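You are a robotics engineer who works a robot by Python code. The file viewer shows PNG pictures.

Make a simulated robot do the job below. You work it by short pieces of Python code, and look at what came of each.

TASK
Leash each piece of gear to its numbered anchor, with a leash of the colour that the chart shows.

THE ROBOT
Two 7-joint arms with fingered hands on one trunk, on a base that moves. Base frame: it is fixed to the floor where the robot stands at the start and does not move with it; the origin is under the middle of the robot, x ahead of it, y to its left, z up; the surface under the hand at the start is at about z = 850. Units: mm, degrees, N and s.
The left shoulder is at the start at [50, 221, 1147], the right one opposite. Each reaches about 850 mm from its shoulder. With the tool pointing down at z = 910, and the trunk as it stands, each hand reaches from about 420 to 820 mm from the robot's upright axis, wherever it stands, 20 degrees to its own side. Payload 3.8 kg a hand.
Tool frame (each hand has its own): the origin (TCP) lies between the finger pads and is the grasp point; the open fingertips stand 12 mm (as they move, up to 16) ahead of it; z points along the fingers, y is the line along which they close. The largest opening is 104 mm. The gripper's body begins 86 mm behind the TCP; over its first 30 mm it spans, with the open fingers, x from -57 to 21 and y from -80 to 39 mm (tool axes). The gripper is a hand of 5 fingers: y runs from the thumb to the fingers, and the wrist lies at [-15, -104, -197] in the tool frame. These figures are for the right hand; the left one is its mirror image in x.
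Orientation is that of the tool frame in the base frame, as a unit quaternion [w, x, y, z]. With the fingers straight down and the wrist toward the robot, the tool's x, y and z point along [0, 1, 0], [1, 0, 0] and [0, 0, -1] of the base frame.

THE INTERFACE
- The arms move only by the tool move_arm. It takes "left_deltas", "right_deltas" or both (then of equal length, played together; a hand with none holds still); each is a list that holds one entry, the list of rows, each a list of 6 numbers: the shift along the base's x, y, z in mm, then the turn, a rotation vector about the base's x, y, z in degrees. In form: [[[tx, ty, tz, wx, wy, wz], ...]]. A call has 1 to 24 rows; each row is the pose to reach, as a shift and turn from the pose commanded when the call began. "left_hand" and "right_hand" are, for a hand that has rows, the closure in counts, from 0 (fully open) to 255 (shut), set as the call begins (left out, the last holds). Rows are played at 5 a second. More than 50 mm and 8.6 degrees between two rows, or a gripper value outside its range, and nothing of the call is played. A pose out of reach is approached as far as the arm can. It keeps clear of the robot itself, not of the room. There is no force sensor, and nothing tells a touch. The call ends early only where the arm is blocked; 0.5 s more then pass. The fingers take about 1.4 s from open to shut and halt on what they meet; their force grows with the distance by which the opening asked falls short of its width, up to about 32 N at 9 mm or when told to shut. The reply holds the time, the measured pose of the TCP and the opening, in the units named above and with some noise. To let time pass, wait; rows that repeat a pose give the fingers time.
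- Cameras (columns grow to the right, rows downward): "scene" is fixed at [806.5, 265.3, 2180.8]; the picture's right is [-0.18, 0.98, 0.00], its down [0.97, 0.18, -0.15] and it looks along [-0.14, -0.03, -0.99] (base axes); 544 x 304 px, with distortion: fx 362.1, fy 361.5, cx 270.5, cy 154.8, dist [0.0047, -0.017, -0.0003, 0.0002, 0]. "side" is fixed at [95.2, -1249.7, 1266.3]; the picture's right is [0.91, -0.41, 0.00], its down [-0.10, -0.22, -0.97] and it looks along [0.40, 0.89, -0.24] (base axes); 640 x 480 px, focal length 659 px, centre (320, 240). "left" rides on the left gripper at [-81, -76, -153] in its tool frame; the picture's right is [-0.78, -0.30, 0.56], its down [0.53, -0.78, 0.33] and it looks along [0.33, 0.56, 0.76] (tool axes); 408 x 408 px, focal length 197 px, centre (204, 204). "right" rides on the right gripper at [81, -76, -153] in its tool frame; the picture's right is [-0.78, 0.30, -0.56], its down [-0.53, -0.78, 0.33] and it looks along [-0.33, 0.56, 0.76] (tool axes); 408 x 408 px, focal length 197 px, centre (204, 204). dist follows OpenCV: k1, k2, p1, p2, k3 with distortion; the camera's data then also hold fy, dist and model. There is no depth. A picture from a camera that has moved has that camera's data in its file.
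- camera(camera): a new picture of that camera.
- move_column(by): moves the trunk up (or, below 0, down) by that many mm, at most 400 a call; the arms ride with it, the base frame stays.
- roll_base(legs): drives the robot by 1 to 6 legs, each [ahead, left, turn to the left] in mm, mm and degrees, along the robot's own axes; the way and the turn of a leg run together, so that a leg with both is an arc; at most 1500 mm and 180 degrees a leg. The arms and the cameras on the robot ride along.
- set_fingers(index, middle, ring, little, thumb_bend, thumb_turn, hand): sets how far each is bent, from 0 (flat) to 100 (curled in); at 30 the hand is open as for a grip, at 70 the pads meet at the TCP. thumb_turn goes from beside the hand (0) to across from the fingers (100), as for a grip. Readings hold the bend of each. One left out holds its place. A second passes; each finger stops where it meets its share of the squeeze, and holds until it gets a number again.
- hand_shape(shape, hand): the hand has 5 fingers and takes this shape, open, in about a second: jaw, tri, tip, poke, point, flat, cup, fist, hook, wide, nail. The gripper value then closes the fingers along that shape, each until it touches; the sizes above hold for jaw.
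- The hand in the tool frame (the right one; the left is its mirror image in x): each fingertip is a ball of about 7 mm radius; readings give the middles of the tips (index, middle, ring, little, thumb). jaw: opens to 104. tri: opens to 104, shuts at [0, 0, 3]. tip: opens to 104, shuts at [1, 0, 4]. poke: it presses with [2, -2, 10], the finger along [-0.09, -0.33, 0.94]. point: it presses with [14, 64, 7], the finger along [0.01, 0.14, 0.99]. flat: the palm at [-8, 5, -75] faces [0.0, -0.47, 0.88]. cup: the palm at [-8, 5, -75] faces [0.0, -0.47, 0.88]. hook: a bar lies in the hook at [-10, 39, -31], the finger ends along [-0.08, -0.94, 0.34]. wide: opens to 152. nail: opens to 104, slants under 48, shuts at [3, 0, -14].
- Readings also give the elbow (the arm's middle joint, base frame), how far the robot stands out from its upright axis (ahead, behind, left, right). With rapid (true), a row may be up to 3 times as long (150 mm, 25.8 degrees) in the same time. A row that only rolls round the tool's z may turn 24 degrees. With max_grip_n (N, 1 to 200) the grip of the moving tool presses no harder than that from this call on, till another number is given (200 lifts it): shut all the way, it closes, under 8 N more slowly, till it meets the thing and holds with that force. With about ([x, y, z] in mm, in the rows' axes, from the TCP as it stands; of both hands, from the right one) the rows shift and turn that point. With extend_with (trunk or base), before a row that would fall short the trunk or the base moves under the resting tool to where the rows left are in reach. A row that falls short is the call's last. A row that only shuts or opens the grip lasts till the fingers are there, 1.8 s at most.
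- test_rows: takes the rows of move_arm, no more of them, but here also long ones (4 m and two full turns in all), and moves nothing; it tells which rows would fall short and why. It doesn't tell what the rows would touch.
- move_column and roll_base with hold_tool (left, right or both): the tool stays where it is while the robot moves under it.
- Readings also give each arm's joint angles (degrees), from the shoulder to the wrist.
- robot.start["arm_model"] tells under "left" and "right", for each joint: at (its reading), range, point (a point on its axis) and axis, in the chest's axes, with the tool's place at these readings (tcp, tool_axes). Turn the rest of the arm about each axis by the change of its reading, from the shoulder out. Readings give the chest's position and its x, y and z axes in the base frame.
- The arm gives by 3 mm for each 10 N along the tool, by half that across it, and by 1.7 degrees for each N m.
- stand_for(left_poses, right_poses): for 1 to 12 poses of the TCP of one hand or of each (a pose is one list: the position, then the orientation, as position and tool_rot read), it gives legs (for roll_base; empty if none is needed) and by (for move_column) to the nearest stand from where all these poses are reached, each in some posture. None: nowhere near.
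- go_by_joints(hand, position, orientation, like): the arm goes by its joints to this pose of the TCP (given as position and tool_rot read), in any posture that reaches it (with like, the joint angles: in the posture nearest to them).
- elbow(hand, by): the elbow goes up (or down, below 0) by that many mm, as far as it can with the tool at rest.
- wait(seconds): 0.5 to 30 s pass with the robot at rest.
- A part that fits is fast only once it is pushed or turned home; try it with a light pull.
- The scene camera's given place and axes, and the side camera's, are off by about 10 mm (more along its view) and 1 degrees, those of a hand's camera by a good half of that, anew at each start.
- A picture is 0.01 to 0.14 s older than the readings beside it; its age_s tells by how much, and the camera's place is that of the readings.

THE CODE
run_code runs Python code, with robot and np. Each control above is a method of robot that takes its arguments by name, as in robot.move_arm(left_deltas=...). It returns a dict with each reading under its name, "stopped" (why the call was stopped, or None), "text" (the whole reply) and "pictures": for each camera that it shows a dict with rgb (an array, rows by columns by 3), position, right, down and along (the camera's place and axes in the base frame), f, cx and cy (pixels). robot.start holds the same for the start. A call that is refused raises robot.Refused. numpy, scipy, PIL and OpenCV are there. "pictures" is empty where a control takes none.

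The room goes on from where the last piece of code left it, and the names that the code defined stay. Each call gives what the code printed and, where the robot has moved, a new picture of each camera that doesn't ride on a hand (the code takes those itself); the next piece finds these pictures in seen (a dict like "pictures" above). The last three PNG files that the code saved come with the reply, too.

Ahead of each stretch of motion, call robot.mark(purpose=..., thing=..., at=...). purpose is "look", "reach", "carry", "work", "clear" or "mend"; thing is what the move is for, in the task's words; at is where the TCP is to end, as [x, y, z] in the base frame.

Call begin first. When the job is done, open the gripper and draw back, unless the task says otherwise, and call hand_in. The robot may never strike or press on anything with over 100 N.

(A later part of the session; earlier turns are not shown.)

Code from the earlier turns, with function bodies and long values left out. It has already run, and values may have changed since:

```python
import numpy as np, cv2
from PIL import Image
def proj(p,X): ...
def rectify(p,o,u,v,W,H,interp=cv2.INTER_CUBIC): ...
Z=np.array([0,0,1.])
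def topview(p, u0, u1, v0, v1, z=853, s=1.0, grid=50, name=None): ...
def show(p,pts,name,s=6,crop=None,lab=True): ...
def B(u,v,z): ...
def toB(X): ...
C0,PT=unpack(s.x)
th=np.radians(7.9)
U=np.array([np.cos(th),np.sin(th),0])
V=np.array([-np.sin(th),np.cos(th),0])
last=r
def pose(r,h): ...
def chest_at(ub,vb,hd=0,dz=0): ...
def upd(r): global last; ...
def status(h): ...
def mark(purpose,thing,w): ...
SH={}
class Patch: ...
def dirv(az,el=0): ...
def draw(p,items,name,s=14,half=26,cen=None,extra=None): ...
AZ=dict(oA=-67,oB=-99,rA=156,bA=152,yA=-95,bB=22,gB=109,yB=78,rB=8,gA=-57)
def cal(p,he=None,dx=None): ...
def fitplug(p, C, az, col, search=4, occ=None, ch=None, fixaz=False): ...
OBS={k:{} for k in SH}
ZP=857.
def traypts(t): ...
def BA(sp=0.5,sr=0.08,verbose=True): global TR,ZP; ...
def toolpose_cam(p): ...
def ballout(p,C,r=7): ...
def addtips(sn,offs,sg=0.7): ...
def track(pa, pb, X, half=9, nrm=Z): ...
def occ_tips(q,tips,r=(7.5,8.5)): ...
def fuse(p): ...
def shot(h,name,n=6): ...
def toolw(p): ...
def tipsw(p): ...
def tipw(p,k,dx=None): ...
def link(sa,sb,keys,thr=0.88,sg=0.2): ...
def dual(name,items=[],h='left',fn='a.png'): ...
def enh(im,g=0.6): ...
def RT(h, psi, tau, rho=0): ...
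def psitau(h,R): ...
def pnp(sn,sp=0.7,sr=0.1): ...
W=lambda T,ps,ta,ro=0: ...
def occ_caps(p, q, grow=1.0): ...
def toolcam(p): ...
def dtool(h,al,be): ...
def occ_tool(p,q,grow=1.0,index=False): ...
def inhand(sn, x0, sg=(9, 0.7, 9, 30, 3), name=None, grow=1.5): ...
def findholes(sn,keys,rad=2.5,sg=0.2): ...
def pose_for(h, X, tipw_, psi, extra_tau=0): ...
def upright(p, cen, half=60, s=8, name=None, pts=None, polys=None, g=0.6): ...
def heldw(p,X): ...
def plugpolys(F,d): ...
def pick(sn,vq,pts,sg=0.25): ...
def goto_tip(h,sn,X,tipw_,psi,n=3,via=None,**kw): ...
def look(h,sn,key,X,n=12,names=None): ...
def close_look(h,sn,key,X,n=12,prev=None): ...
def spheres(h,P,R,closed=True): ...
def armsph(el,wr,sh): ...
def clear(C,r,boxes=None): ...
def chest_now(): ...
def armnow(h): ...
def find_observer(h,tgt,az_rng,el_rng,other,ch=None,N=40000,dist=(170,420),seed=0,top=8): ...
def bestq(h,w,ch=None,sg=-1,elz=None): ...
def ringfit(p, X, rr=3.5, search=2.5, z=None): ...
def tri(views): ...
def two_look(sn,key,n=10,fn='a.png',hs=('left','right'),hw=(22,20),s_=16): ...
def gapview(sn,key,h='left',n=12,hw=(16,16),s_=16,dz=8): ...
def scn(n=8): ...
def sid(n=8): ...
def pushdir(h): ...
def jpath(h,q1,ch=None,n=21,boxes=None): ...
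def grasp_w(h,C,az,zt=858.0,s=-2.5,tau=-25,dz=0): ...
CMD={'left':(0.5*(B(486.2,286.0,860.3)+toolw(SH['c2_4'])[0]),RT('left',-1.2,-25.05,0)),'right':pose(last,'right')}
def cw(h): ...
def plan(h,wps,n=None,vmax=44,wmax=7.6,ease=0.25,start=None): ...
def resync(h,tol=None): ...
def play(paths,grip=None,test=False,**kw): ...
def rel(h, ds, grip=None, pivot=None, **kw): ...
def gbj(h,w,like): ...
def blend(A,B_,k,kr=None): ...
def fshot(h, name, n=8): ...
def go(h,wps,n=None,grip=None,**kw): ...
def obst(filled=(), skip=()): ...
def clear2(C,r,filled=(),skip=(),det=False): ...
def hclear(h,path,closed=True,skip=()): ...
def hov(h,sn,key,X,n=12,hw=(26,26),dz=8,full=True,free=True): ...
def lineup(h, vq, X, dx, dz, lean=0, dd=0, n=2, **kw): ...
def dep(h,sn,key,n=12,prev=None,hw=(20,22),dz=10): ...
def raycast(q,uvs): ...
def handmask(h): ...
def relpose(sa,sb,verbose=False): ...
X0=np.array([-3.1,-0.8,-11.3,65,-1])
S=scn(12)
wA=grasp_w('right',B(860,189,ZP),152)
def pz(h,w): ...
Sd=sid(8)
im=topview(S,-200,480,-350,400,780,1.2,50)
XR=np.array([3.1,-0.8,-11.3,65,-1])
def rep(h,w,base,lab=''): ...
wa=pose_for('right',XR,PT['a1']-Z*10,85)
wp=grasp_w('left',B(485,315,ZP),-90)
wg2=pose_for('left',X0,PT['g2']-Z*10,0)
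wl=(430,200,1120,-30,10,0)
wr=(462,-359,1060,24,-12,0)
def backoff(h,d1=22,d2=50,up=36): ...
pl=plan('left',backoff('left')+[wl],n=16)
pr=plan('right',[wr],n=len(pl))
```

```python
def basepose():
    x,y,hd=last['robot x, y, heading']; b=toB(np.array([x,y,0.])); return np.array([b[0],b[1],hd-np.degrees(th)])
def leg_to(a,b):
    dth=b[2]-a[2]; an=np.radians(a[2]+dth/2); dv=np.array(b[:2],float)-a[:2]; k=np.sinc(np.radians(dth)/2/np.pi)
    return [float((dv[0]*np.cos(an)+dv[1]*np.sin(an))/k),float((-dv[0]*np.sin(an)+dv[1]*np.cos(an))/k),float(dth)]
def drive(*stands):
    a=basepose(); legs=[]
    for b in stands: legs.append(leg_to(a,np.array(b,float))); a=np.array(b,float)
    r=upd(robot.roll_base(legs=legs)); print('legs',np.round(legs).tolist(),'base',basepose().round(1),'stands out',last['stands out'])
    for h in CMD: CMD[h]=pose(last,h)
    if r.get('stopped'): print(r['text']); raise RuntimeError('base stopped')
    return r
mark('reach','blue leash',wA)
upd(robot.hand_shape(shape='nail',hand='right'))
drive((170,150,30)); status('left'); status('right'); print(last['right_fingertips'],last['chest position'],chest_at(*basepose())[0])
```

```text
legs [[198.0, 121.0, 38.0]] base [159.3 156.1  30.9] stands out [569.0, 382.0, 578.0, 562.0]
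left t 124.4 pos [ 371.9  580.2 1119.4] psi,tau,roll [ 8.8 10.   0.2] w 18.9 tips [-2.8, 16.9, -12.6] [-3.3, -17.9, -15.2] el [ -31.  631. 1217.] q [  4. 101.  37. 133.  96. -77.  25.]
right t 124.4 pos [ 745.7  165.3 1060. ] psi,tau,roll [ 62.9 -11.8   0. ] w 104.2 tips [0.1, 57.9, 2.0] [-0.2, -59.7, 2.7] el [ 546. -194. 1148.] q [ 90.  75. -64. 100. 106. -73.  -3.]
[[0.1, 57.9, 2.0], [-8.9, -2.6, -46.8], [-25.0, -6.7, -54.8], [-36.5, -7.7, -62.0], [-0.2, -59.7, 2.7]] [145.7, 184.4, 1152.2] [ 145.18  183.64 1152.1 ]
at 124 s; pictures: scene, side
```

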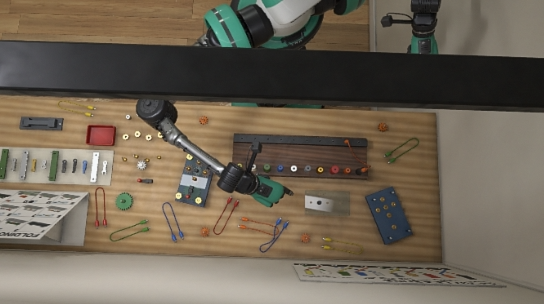

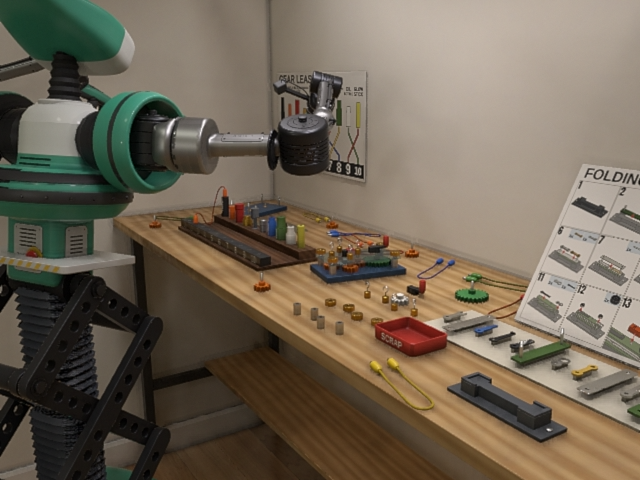

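```python
rep('right',wA,tuple(basepose()),'pick')
p=fshot('right','b1_0',10); q=cal(p)
print({k:proj(q,PT[k]).round() for k in PT if k[0] in 'ag' and k[1].isdigit() and (PT[k]-q['position'])@q['along']>30})
PLG={}
for k in('bA1','bA2','oB1','oB2','yA1','yA2','rA1','rA2'):
    uv=proj(q,PT[k])
    if 10<uv.min() and uv.max()<398:
        C_,az_,e=fitplug(q,PT[k],AZ[k[:2]],k[0],3); print(k,toB(C_).round(1),round(az_,1),round(e,3),toB(PT[k]).round(1)); PLG[k]=(C_,az_)
Image.fromarray(cv2.resize(p['rgb'],None,fx=2.5,fy=2.5,interpolation=cv2.INTER_CUBIC)).save('a.png')
topview(q,780,985,0,320,853,4,50,'b.png');
```

```text
pick (np.float64(159.2654022149379), np.float64(156.09122863669842), np.float64(30.9)) r q[62, 38, -30, 44, 88, -78, -36] m37 el[582, -47, 1027] wr[895, 52, 1017] | q[84, 48, -90, 44, -44, 62, 137] m34 el[599, -68, 1095] wr[895, 52, 1017]
b1_0 read-cmd [-0.6  0.2  0.2]
{'a1': array([ 59., 114.]), 'g1': array([122., 104.]), 'a2': array([ 54., 132.]), 'g2': array([120., 130.]), 'a3': array([ 49., 153.]), 'g3': array([120., 145.]), 'a4': array([ 43., 176.]), 'g4': array([118., 175.]), 'a5': array([ 37., 203.]), 'g5': array([117., 191.]), 'a6': array([ 30., 233.]), 'g6': array([115., 226.]), 'a7': array([ 21., 268.]), 'g7': array([113., 255.]), 'a8': array([ 11., 309.]), 'g8': array([111., 293.]), 'a9': array([ -1., 357.]), 'g9': array([109., 339.]), 'a10': array([-15., 415.]), 'g10': array([106., 396.])}
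bA1 [874.9 211.9 856.9] 148.1 0.04 [873.  211.4 856.9]
bA2 [860.9 187.1 856.9] 150.6 0.142 [861.7 186.1 856.9]
oB1 [884.8  56.2 856.9] -103.4 0.042 [883.4  57.5 856.9]
oB2 [857.9  61.6 856.9] -102.0 0.036 [856.9  63.2 856.9]
yA1 [945.2 364.  856.9] -134.6 0.064 [949.3 361.6 856.9]
yA2 [915.5 377.2 856.9] -38.6 0.25 [921.6 365.7 856.9]
rA1 [805.   29.4 856.9] 154.5 0.089 [802.8  28.4 856.9]
rA2 [792.7   4.3 856.9] 154.7 0.095 [790.2   3.1 856.9]
at 124 s; pictures: a.png, b.png
```

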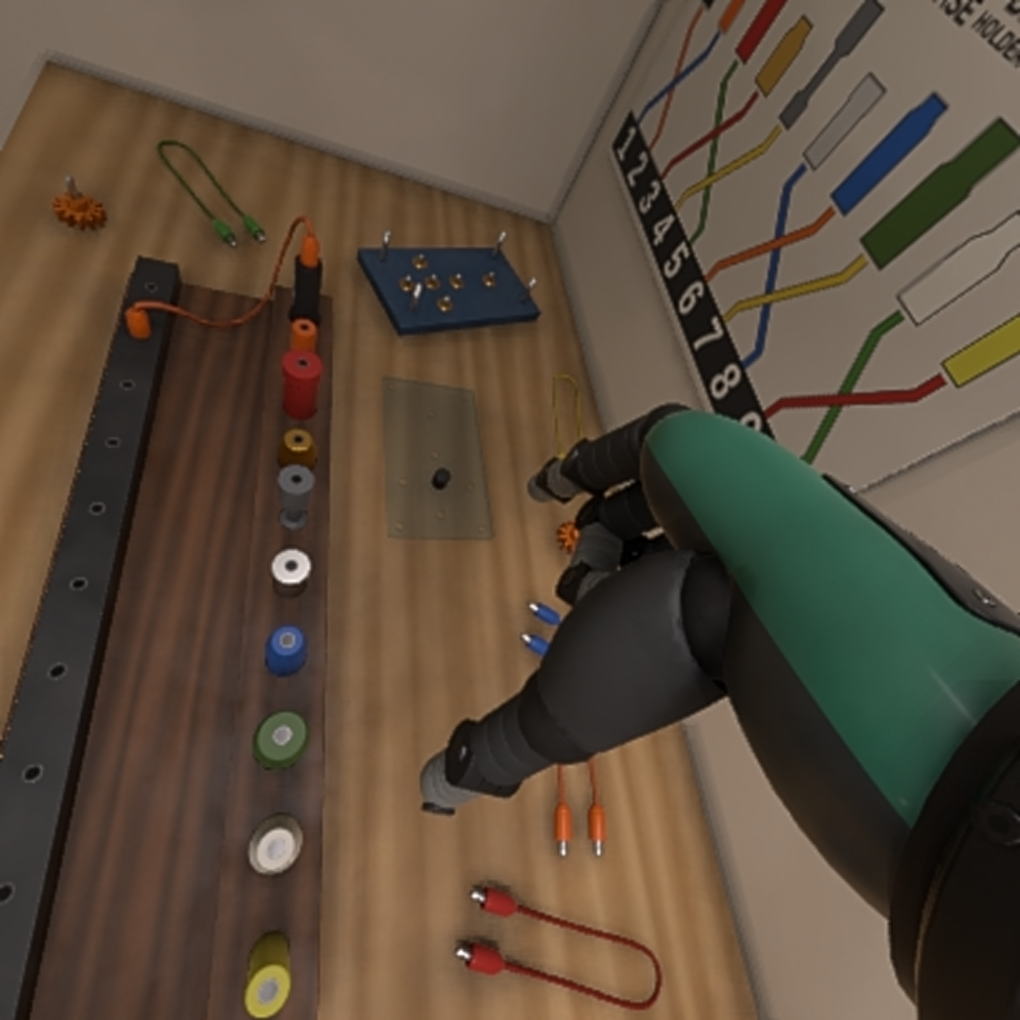

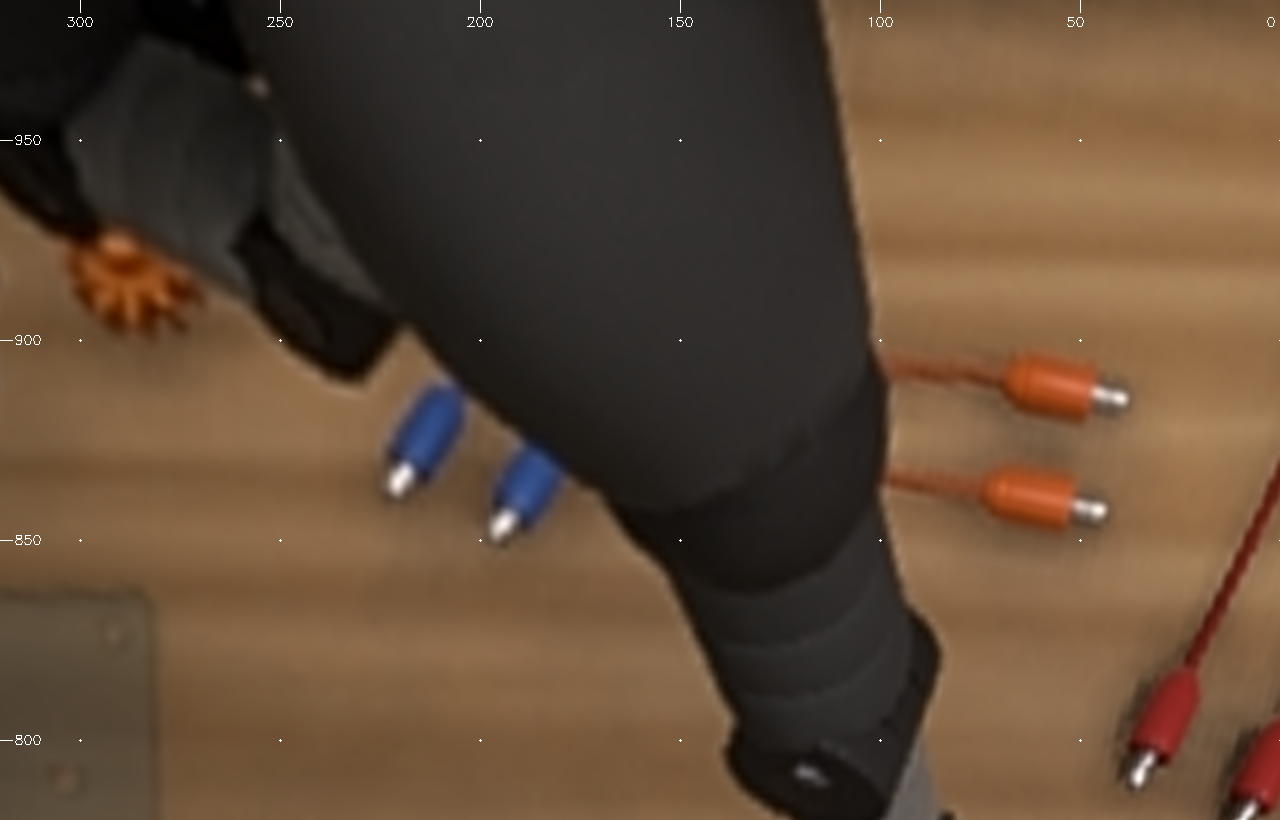

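```python
findholes('b1_0',['a1','a3','a4','a5','a6','a7','a8','g2','g3','g4','g5','g6','g7','g8']); pnp('b1_0',1.5,0.15); q=cal(SH['b1_0'])
show(q,{k:proj(q,PT[k]) for k in PT if k[0] in 'ag' and k[1].isdigit()},'a.png',4,(0,80,180,408))
mk=handmask('right')
for k in('bA1','bA2','oB1','oB2','rA1','rA2'):
    C_,az_,e=fitplug(q,PT[k],AZ[k[:2]],k[0],3); print(k,toB(C_).round(1),round(az_,1),round(e,3),toB(PT[k]).round(1)); PLG[k]=(C_,az_)
def sweep_plan(h,A,Bp,az,tau=-25,rho=3,far=40):
    psi=az+90 if h=='left' else az-90; psi=(psi+180)%360-180; R=RT(h,psi,tau,rho); y=dirv(psi)
    tip=np.array([0.1 if h=='right' else -0.3,57.5,2.3]); gap=(Bp-A)@y; base=Bp-y*gap-2*dirv(az); print('gap',gap.round(1))
    def w(s,dz):
        T=base+y*s; T[2]=859.3+dz; return tuple(toB(T-R@tip))+(psi,tau,rho)
    return [w(gap/2+0.7,45),w(gap/2+0.7,12),w(gap/2+0.7,0)],[w(gap/2+5,0),w(far,0)]
A_=0.5*(PLG['bA2'][0]+PT['bA2']); B_=0.5*(PLG['bA1'][0]+PT['bA1'])
dn,sw=sweep_plan('right',A_,B_,151)
p1=plan('right',dn,n=9); p2=plan('right',sw,n=4,start=p1[-1]); print(np.round(dn+sw,1))
print(hclear('right',p1+p2,False)); play({'right':p1+p2},test=True)
```

```text
pnp b1_0 13 [ 0.56 -0.18 -0.34  0.04  0.32  0.09] rms 0.65 {'g8': [2.9, 1.6]}
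bA1 [872.6 212.2 856.9] 148.1 0.039 [873.  211.4 856.9]
bA2 [858.3 183.  856.9] 109.6 0.093 [861.7 186.1 856.9]
oB1 [882.5  57.2 856.9] -103.3 0.042 [883.4  57.5 856.9]
oB2 [855.8  62.5 856.9] -101.9 0.036 [856.9  63.2 856.9]
rA1 [803.3  30.2 856.9] 154.7 0.091 [802.8  28.4 856.9]
rA2 [791.1   5.1 856.9] 154.8 0.098 [790.2   3.1 856.9]
gap 30.0
[[840.7 147.7 909.3  61.  -25.    3. ]
 [840.7 147.7 876.3  61.  -25.    3. ]
 [840.7 147.7 864.3  61.  -25.    3. ]
 [842.8 151.4 864.3  61.  -25.    3. ]
 [852.5 168.9 864.3  61.  -25.    3. ]]
[117. 112. 108.  85.  67.  56.  30.   6.   0.   0.   0.   0.   0.]
13 rows: every row is in reach
at 124 s; pictures: scene, side, a.png
```

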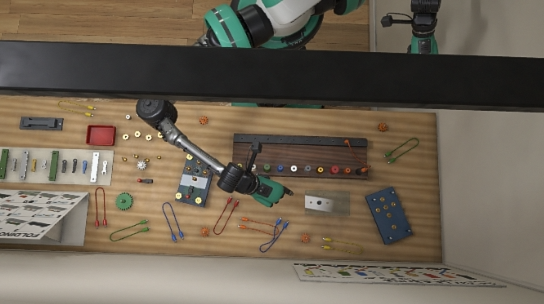

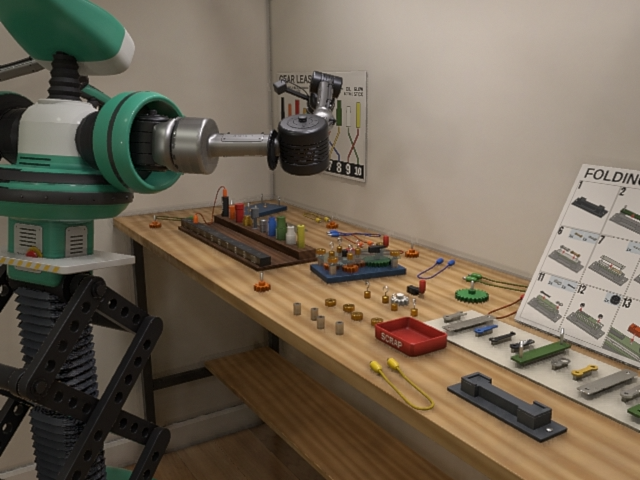

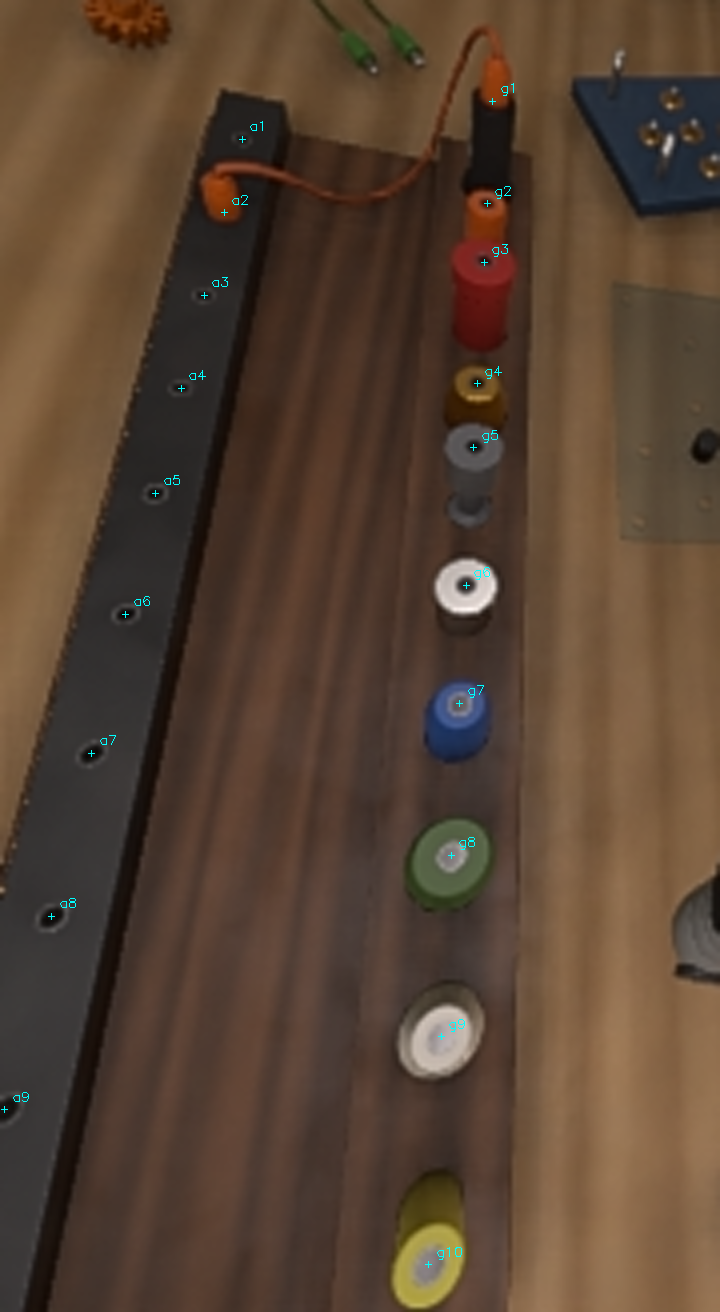

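```python
OBS['b1_0'].pop('g8'); pnp('b1_0',1.5,0.15)
A_=PT['bA2']; B_=0.5*(PLG['bA1'][0]+PT['bA1'])
dn,sw=sweep_plan('right',A_,B_,151)
mark('reach','blue leash',wA)
go('right',[dn[0],tuple(np.array(dn[1])+[0,0,4,0,0,0])],n=9); status('right')
p=fshot('right','b1_1',10); q=cal(p)
its=[]
for k in('bA1','bA2'):
    C_,az_,e=fitplug(q,PT[k],151,'b',2); print(k,toB(C_).round(1),round(az_,1),round(e,3),toB(PT[k]).round(1)); PLG[k]=(C_,az_); its.append((C_+9*dirv(az_),dirv(az_)))
T=tipsw(p); print(toB(T[0]),toB(T[1]))
i0=draw(q,its,None,10,40,extra=[ballout(q,t) for t in T]+[ballout(q,T[0]-Z*16)])
Image.fromarray(np.hstack([cv2.resize(p['rgb'],(800,800),interpolation=cv2.INTER_CUBIC),i0])).save('a.png')
```

```text
pnp b1_0 12 [ 0.21 -0.06 -0.58  0.04  0.29  0.07] rms 0.12 {}
gap 27.9
right t 126.5 pos [840.2 147.8 879. ] psi,tau,roll [ 60.9 -25.    3. ] w 104.2 tips [0.1, 57.9, 2.0] [-0.2, -59.7, 2.7] el [ 582. -122. 1086.] q [ 74.  57. -67.  59. 116. -69. -31.]
b1_1 read-cmd [-1.1 -0.8 -1. ]
bA1 [869.9 213.1 856.9] 61.3 0.419 [873.  211.4 856.9]
bA2 [862.2 187.6 856.9] 146.2 0.113 [861.7 186.1 856.9]
[868.08 199.28 875.28] [811.1   96.55 880.64]
at 127 s; pictures: scene, side, a.png
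```

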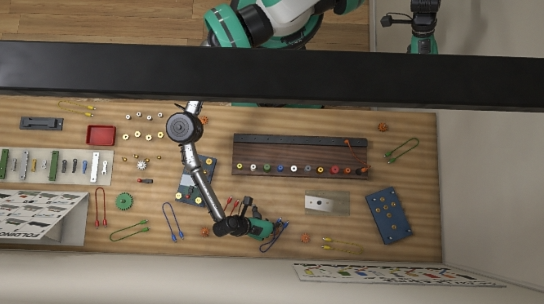

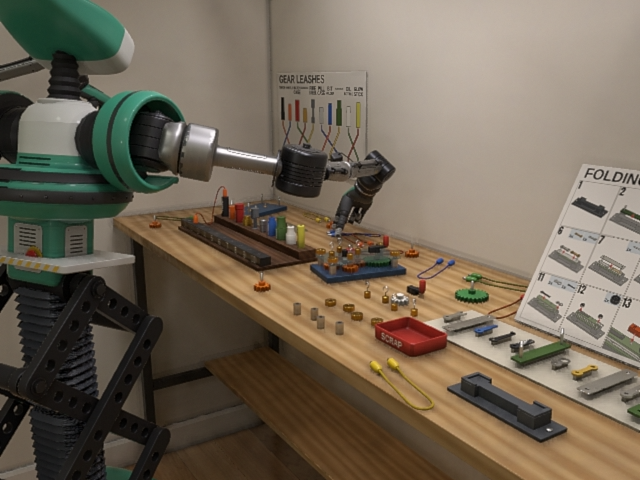

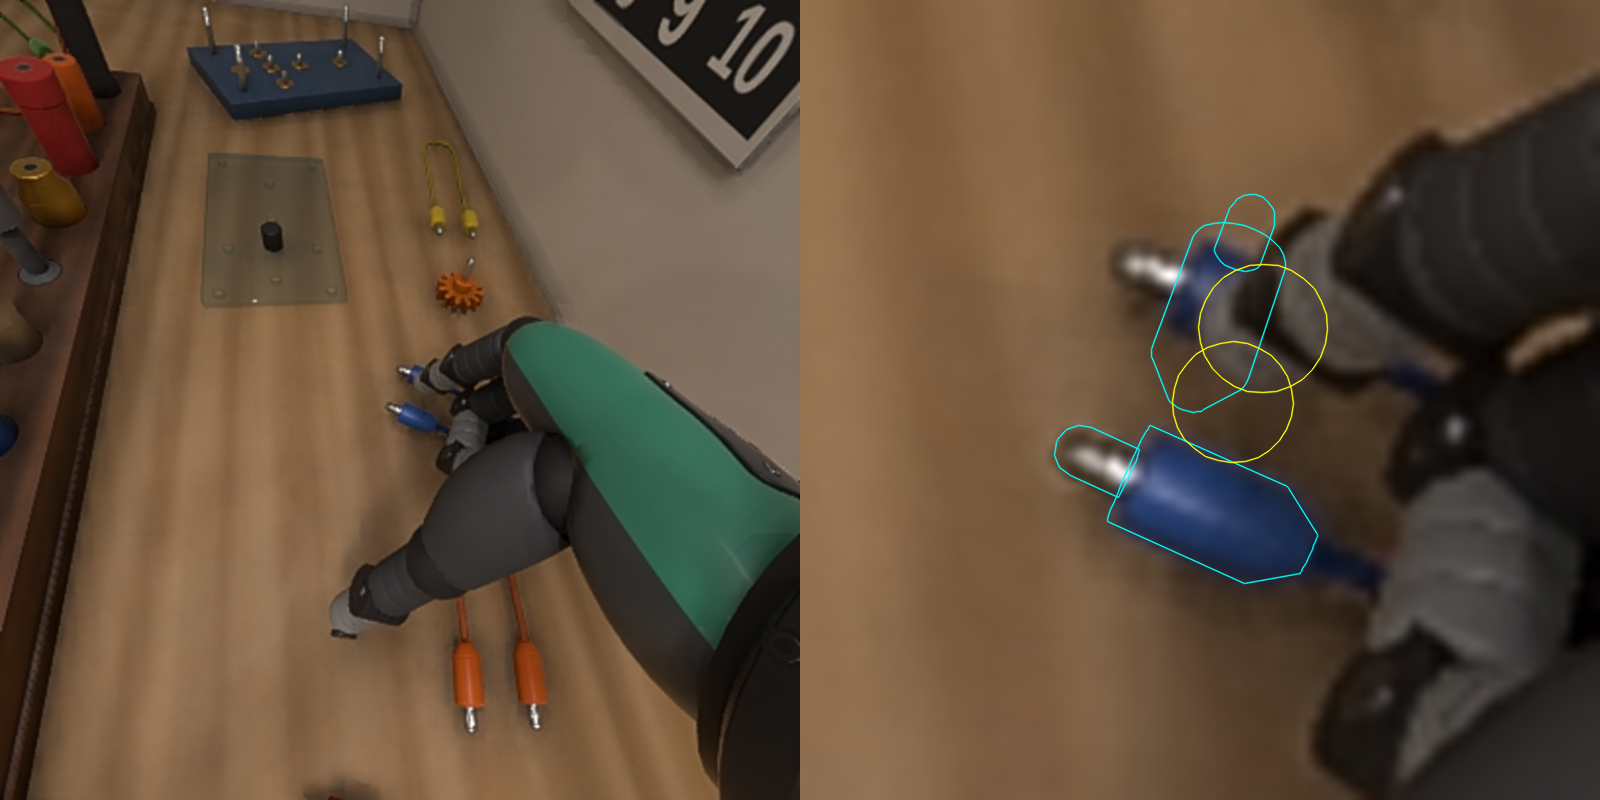

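```python
A_,azA=PLG['bA2']; azA=148
dn,sw=sweep_plan('right',A_,B_+U*0.3+V*1.0,azA)
p1=plan('right',[dn[2]],n=2); p2=plan('right',sw,n=4,start=p1[-1]); play({'right':p1+p2})
w=grasp_w('right',A_,azA,dz=16)
go('right',[tuple(0.5*(np.array(sw[-1])+w)+[0,0,6,0,0,0]),w],n=8,grip=200); status('right')
def pre(h,sn,C,az,col,n=10,search=0,fixaz=False):
    p=fshot(h,sn,n); q=cal(p)
    C2,az2,e=fitplug(q,C,az,col,search,occ=occ_caps(p,q,1.0),fixaz=fixaz); T=tipsw(p); print('plug',toB(C2).round(1),round(az2,1),'rms %.3f'%e,'tips',toB(T[0]).round(1),toB(T[1]).round(1))
    i0=draw(q,[(C2+9*dirv(az2),dirv(az2))],None,12,33,extra=[ballout(q,t) for t in T])
    Image.fromarray(np.hstack([cv2.resize(p['rgb'],(792,792),interpolation=cv2.INTER_CUBIC),i0])).save('a.png'); return C2,az2
C,az=pre('right','b1_2',A_,azA,'b')
```

```text
gap 27.1
right t 130.9 pos [858.  188.3 860.5] psi,tau,roll [ 58.1 -25.2  -0.2] w 19.6 tips [3.1, 13.2, -14.6] [1.3, -15.0, -16.0] el [ 592.  -86. 1073.] q [ 73.  50. -65.  51. 115. -64. -32.]
b1_2 read-cmd [-2.8 -0.4  0.5]
plug [861.6 186.8 856.9] 149.9 rms 0.074 tips [870. 198. 875.] [856.9 172.9 875.4]
at 131 s; pictures: scene, side, a.png
```

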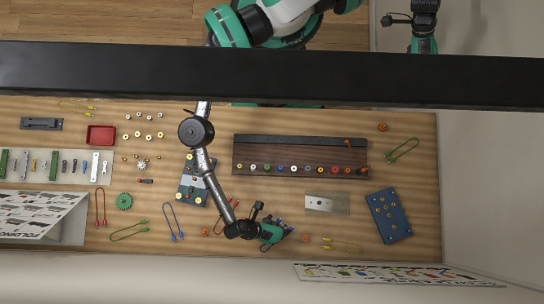

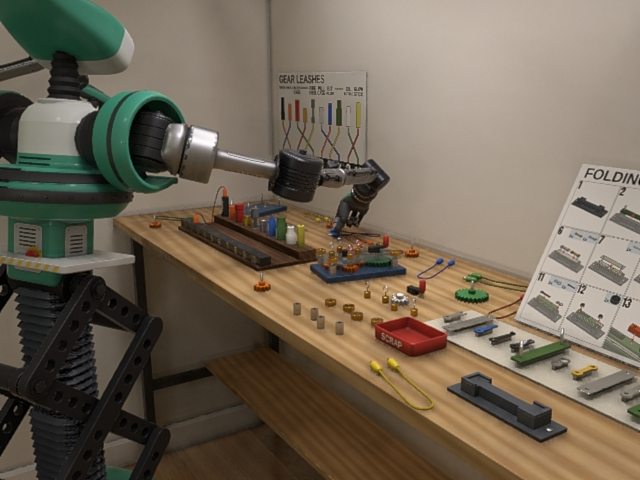

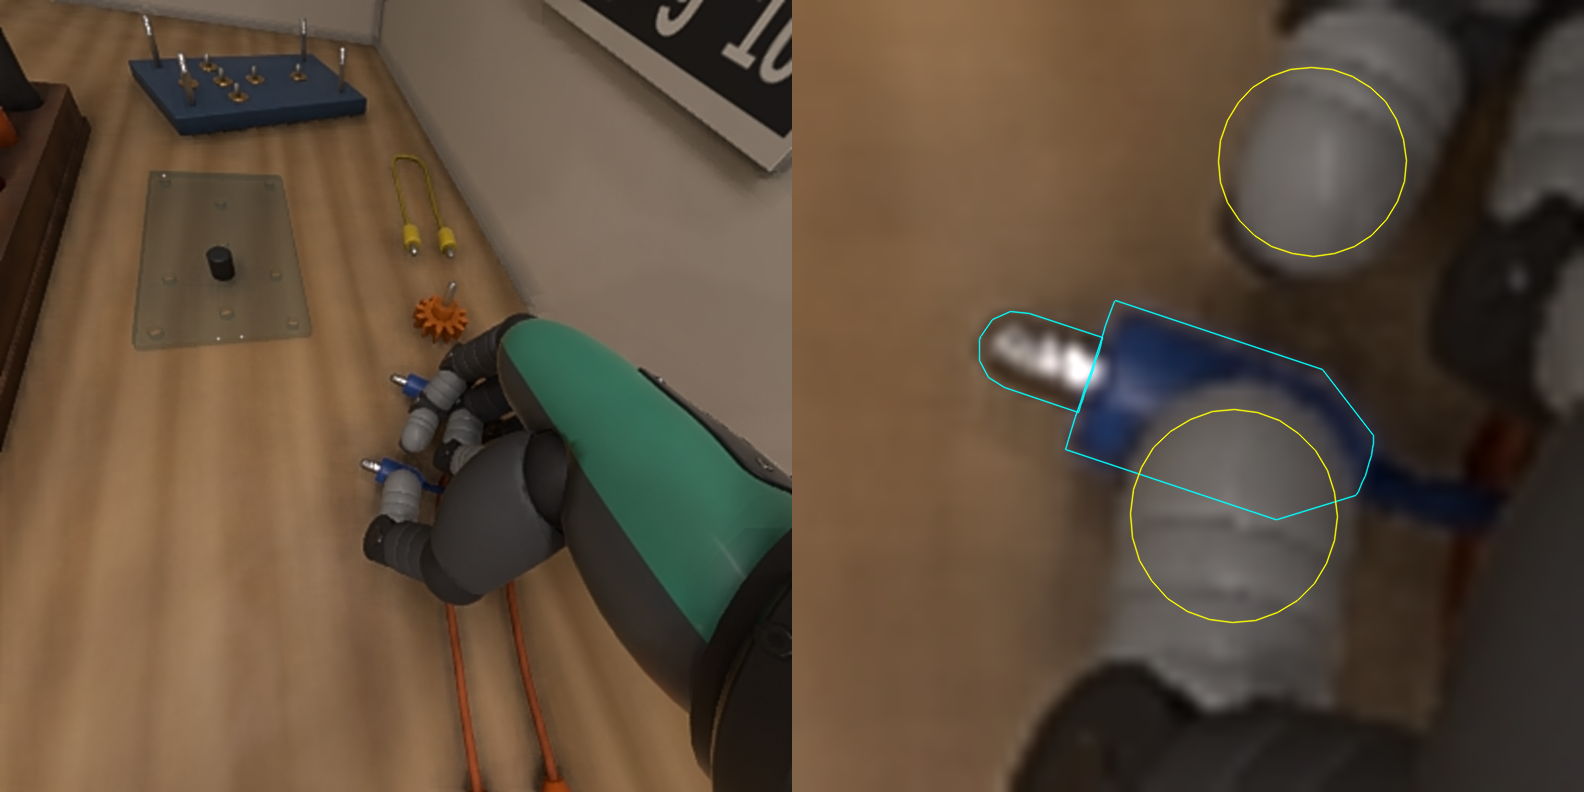

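```python
def grab(h,sn,C,az,thing,to,grip=None,s=-3.5,dz=0):
    w=grasp_w(h,C,az,s=s,dz=dz)
    go(h,[w],n=4 if grip else 3,grip=grip); status(h)
    rel(h,[(0,0,0)],grip=255,max_grip_n=5); status(h); SH[sn+'_at']=dict(C=C,az=az,cmd=CMD[h],read=pose(last,h))
    mark('carry',thing,to)
    rel(h,[(0,0,5),(0,0,12),(0,0,20),(0,0,28)]); status(h)
    p=fshot(h,sn); x0=X0*[1 if h=='left' else -1,1,1,1,1]
    X,im=inhand(sn,x0,sg=(2,0.5,2,3,3))
    Image.fromarray(np.hstack([cv2.resize(p['rgb'],(672,672),interpolation=cv2.INTER_CUBIC),im])).save('a.png'); return X
X=grab('right','b1_3',C,az,'blue leash to anchor 1',wa,grip=189)
```

```text
right t 132.0 pos [860.4 188.8 844.1] psi,tau,roll [ 59.7 -25.2   0.1] w 27.0 tips [1.4, 20.6, -14.0] [1.8, -22.4, -14.3] el [ 592.  -71. 1069.] q [ 73.  47. -64.  46. 116. -66. -36.]
right t 132.7 pos [860.5 188.5 843.9] psi,tau,roll [ 59.7 -25.2   0.1] w 16.9 tips [3.0, 14.2, -13.5] [3.3, -18.0, -15.1] el [ 590.  -75. 1066.] q [ 73.  47. -64.  46. 116. -66. -36.]
right t 134.0 pos [860.9 187.8 871.9] psi,tau,roll [ 59.7 -25.2   0.1] w 6.4 tips [3.6, 9.2, -14.3] [2.9, -13.2, -16.0] el [ 592.  -84. 1080.] q [ 76.  50. -68.  50. 117. -66. -33.]
b1_3 read-cmd [-0.6 -0.1 -0.3]
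b1_3 C [ 3.1 -0.4 -8. ] al,be [63.7 -2.9] ball [16.6 -1.2 -1.4] uv [187.91 232.79] [204.23 237.75] rms 0.123 w 6.4
at 134 s; pictures: scene, side, a.png
```

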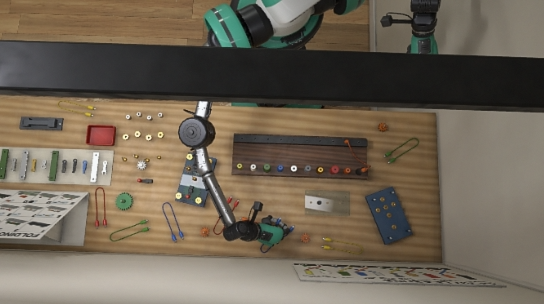

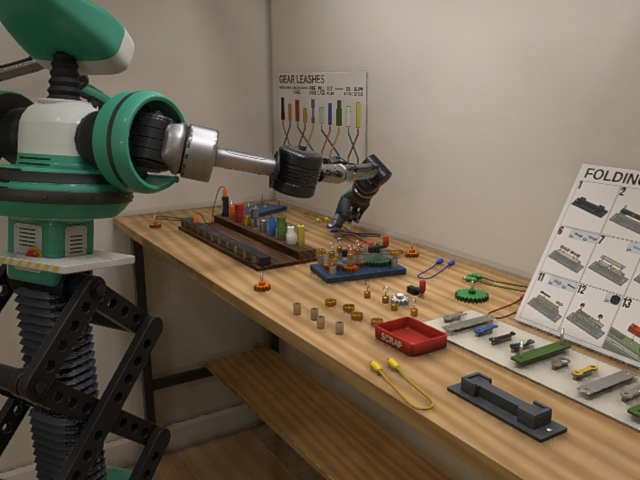

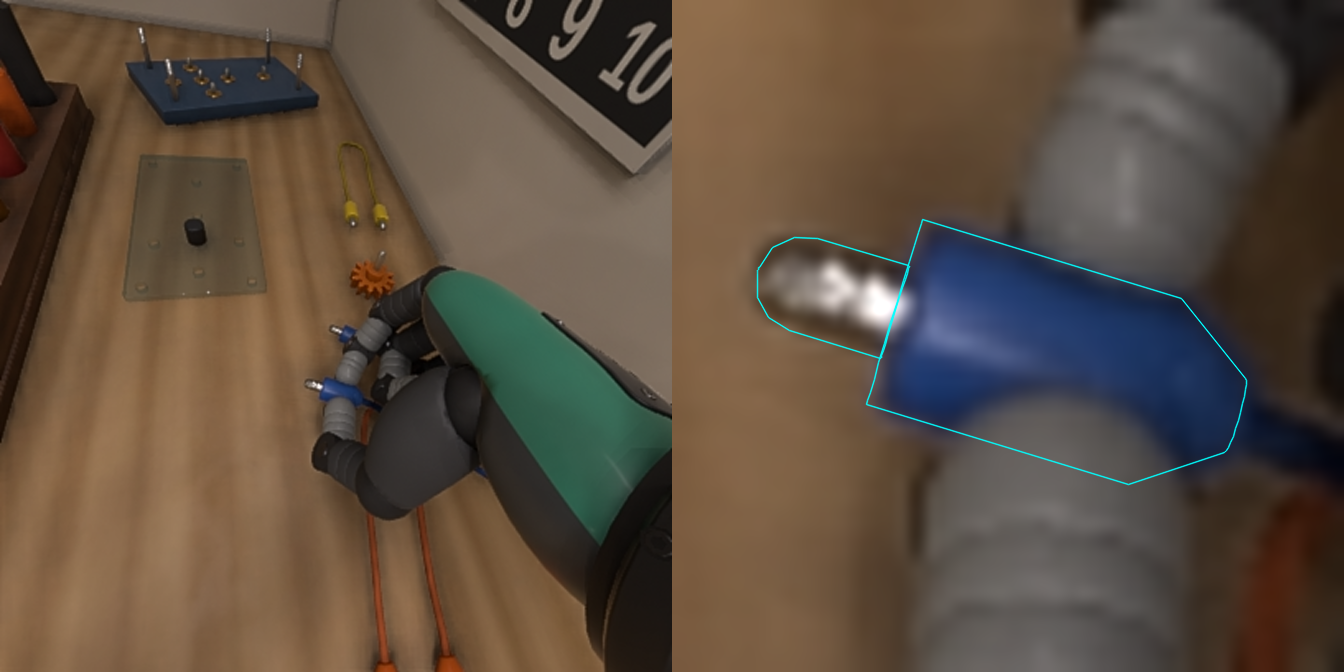

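```python
def cropv(sn,flip=False,x0=178,y0=205,n=60,s=12):
    im=SH[sn]['rgb']; im=im[:,::-1] if flip else im
    im=cv2.resize(enh(im[y0:y0+n,x0:x0+n],0.7),None,fx=s,fy=s,interpolation=cv2.INTER_CUBIC)
    for k in range(0,n,10):
        for j in range(0,n,10): cv2.circle(im,(k*s+s//2,j*s+s//2),2,(0,255,255),-1)
    return im
Image.fromarray(np.hstack([cropv('c2_5',True),cropv('b1_3')])).save('a.png')
Sd=sid(16); T=np.mean(tipsw(SH['b1_3']),0); upright(Sd,T,(60,45),8,'b.png',{'t':T},g=0.7);
```

```text
at 134 s; pictures: a.png, b.png
```

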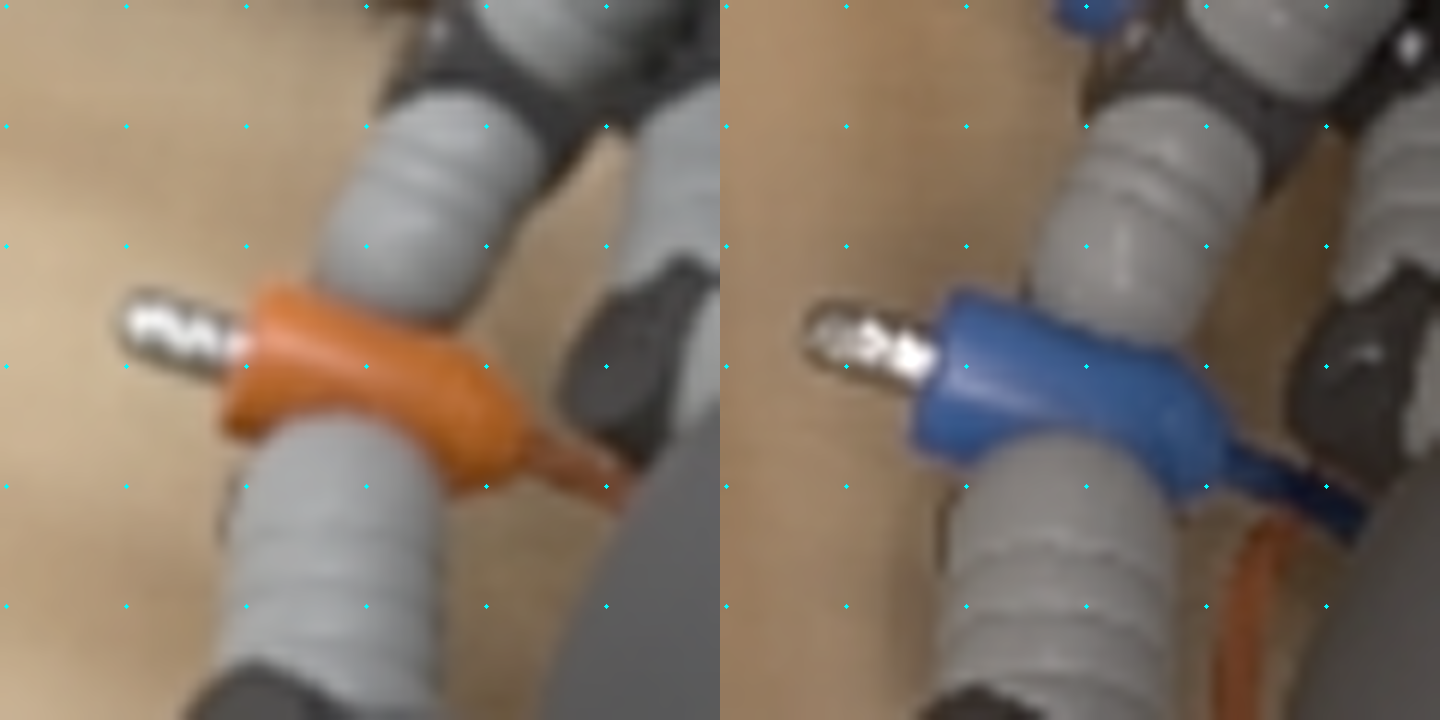

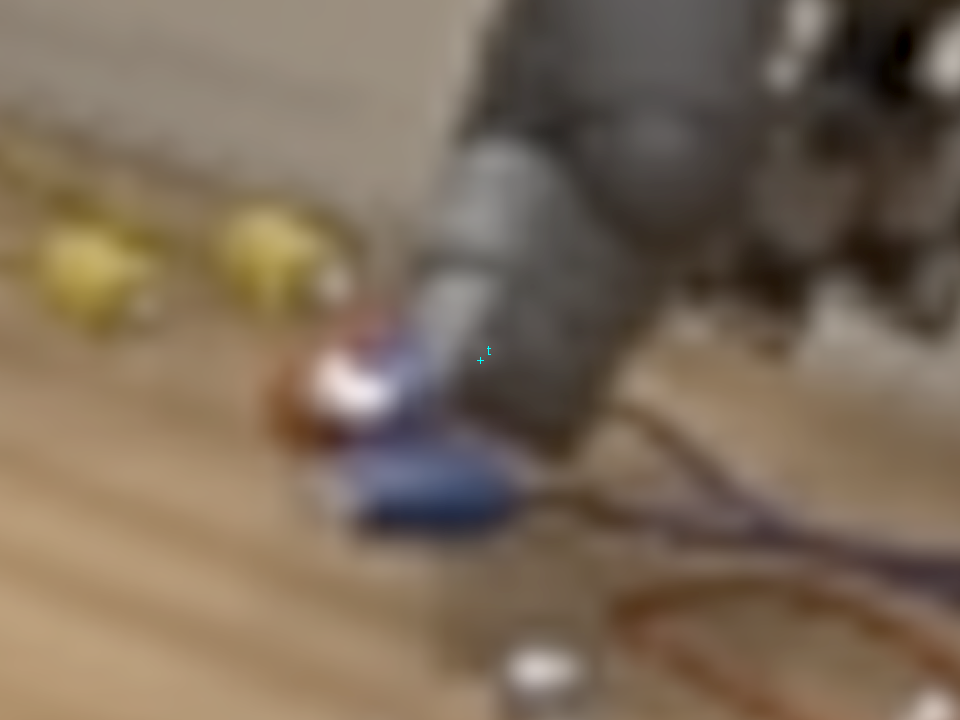

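```python
X=np.array([4.2,-0.9,-9.2,64,-2.5])
def torob(w,base):
    a=np.radians(base[2]); d_=np.array(w[:2])-base[:2]; return (d_[0]*np.cos(a)+d_[1]*np.sin(a),-d_[0]*np.sin(a)+d_[1]*np.cos(a),w[2],w[3]-base[2])+tuple(w[4:])
def fromrob(w,base):
    a=np.radians(base[2]); return (base[0]+w[0]*np.cos(a)-w[1]*np.sin(a),base[1]+w[0]*np.sin(a)+w[1]*np.cos(a),w[2],w[3]+base[2])+tuple(w[4:])
ST=np.array([30,170,15.]); wlay=(472,285,1235,82,50,0)
wc=fromrob(torob(wlay,ST),basepose()); print(np.round(wc))
pl=plan('right',[(866,200,960,60,-12,0),(868,218,1110,62,15,0),(800,250,1235,70,35,0),(680,325,1255,84,45,0),wc],n=24)
for i in range(2,24,3): rep('right',tuple(toB(pl[i][0]))+psitau('right',pl[i][1]),tuple(np.round(basepose())),str(toB(pl[i][0]).round()))
print(hclear('right',pl)); play({'right':pl},test=True)
```

```text
[ 553.  387. 1235.   98.   50.    0.]
[862. 190. 893.] (np.float64(159.0), np.float64(156.0), np.float64(31.0)) r q[62, 42, -29, 54, 85, -79, -28] m36 el[582, -63, 1034] wr[887, 56, 1070] | q[101, 52, -111, 54, -36, 56, 141] m30 el[599, -86, 1145] wr[887, 56, 1070]
[867. 203. 985.] (np.float64(159.0), np.float64(156.0), np.float64(31.0)) r q[70, 47, -35, 69, 78, -80, -18] m35 el[591, -78, 1069] wr[850, 92, 1179] | q[62, 27, -1, 69, -133, 97, 154] m18 el[579, -1, 1017] wr[850, 92, 1179]
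[ 868.  215. 1092.] (np.float64(159.0), np.float64(156.0), np.float64(31.0)) r q[90, 50, -53, 78, 73, -80, -13] m34 el[600, -81, 1136] wr[795, 136, 1288] | q[73, 30, -14, 78, -137, 98, 156] m15 el[598, -4, 1065] wr[795, 136, 1288]
[ 837.  234. 1198.] (np.float64(159.0), np.float64(156.0), np.float64(31.0)) r q[119, 51, -81, 84, 78, -78, -11] m36 el[587, -87, 1226] wr[721, 171, 1379] | q[87, 33, -28, 84, -135, 101, 157] m13 el[609, -5, 1125] wr[721, 171, 1379]
[ 751.  280. 1248.] (np.float64(159.0), np.float64(156.0), np.float64(31.0)) r q[130, 49, -85, 99, 77, -79, -7] m36 el[575, -85, 1262] wr[613, 208, 1408] | q[92, 31, -34, 99, -133, 105, 159] m9 el[609, 9, 1146] wr[613, 208, 1408]
[ 654.  339. 1254.] (np.float64(159.0), np.float64(156.0), np.float64(31.0)) r q[131, 43, -81, 109, 76, -80, -2] m34 el[575, -57, 1277] wr[516, 242, 1401] | q[94, 24, -38, 109, -133, 108, 163] m7 el[605, 48, 1150] wr[516, 242, 1401]
[ 571.  379. 1240.] (np.float64(159.0), np.float64(156.0), np.float64(31.0)) r q[118, 33, -67, 117, 67, -88, 1] m27 el[592, -1, 1247] wr[442, 261, 1380] | q[94, 17, -42, 117, -133, 108, 168] m4 el[596, 82, 1150] wr[442, 261, 1380]
[ 553.  387. 1235.] (np.float64(159.0), np.float64(156.0), np.float64(31.0)) r q[118, 31, -67, 118, 67, -88, 2] m25 el[591, 8, 1249] wr[427, 265, 1373] | q[91, 12, -40, 118, -137, 112, 166] m3 el[586, 107, 1132] wr[427, 265, 1373]
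[ 27.  32.  38.  40.  43.  49.  57.  65.  70.  79.  96. 119. 148. 184. 219. 254. 289. 307. 304. 303. 303. 303. 303. 303.]
24 rows: every row is in reach
at 134 s; pictures: scene, side
```

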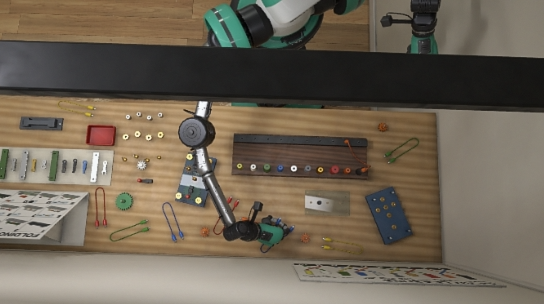

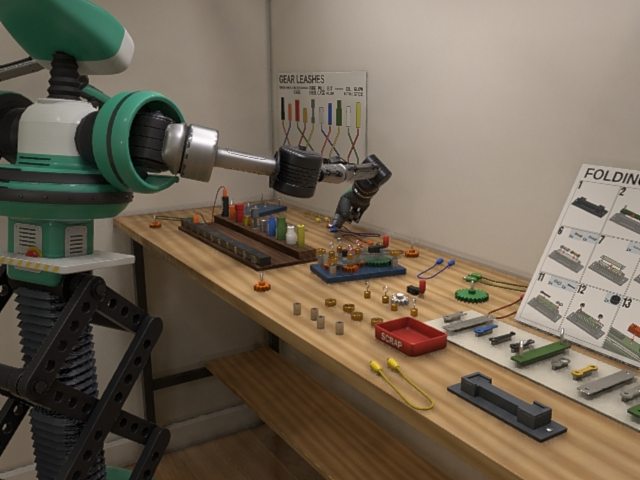

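```python
wlay=(472,285,1215,82,54,0); wc=fromrob(torob(wlay,ST),basepose())
pl=plan('right',[(866,200,960,60,-10,0),(868,218,1110,62,22,0),(800,250,1215,70,44,0),(680,325,1230,84,52,0),wc],n=24)
play({'right':pl}); status('right')
Sd=sid(4); upright(Sd,B(553,387,1050),(260,230),1.6,'b.png',g=0.7)
drive(ST); status('right'); status('left')
Sd=sid(4); upright(Sd,B(480,290,1040),(260,230),1.6,'a.png',g=0.7);
```

```text
right t 139.3 pos [ 551.8  387.6 1216.3] psi,tau,roll [98.  54.2  0.1] w 6.2 tips [3.6, 9.2, -14.3] [3.3, -13.5, -15.2] el [ 587.   -7. 1258.] q [120.  33. -73. 123.  63. -84.   6.]
legs [[-114.0, 64.0, -16.0]] base [ 32.8 170.9  14.8] stands out [468.0, 387.0, 577.0, 413.0]
right t 142.2 pos [ 473.3  284.5 1215.3] psi,tau,roll [81.9 54.3  0.2] w 6.2 tips [3.6, 9.2, -14.3] [3.3, -13.5, -15.2] el [ 400. -103. 1254.] q [120.  33. -73. 123.  62. -84.   6.]
left t 142.2 pos [ 352.2  518.7 1119.9] psi,tau,roll [-7.4 10.   0.2] w 18.9 tips [-2.8, 16.9, -12.6] [-3.3, -17.9, -15.2] el [ -21.  678. 1220.] q [  3. 100.  37. 133.  95. -76.  26.]
at 143 s; pictures: scene, side, b.png, a.png
```

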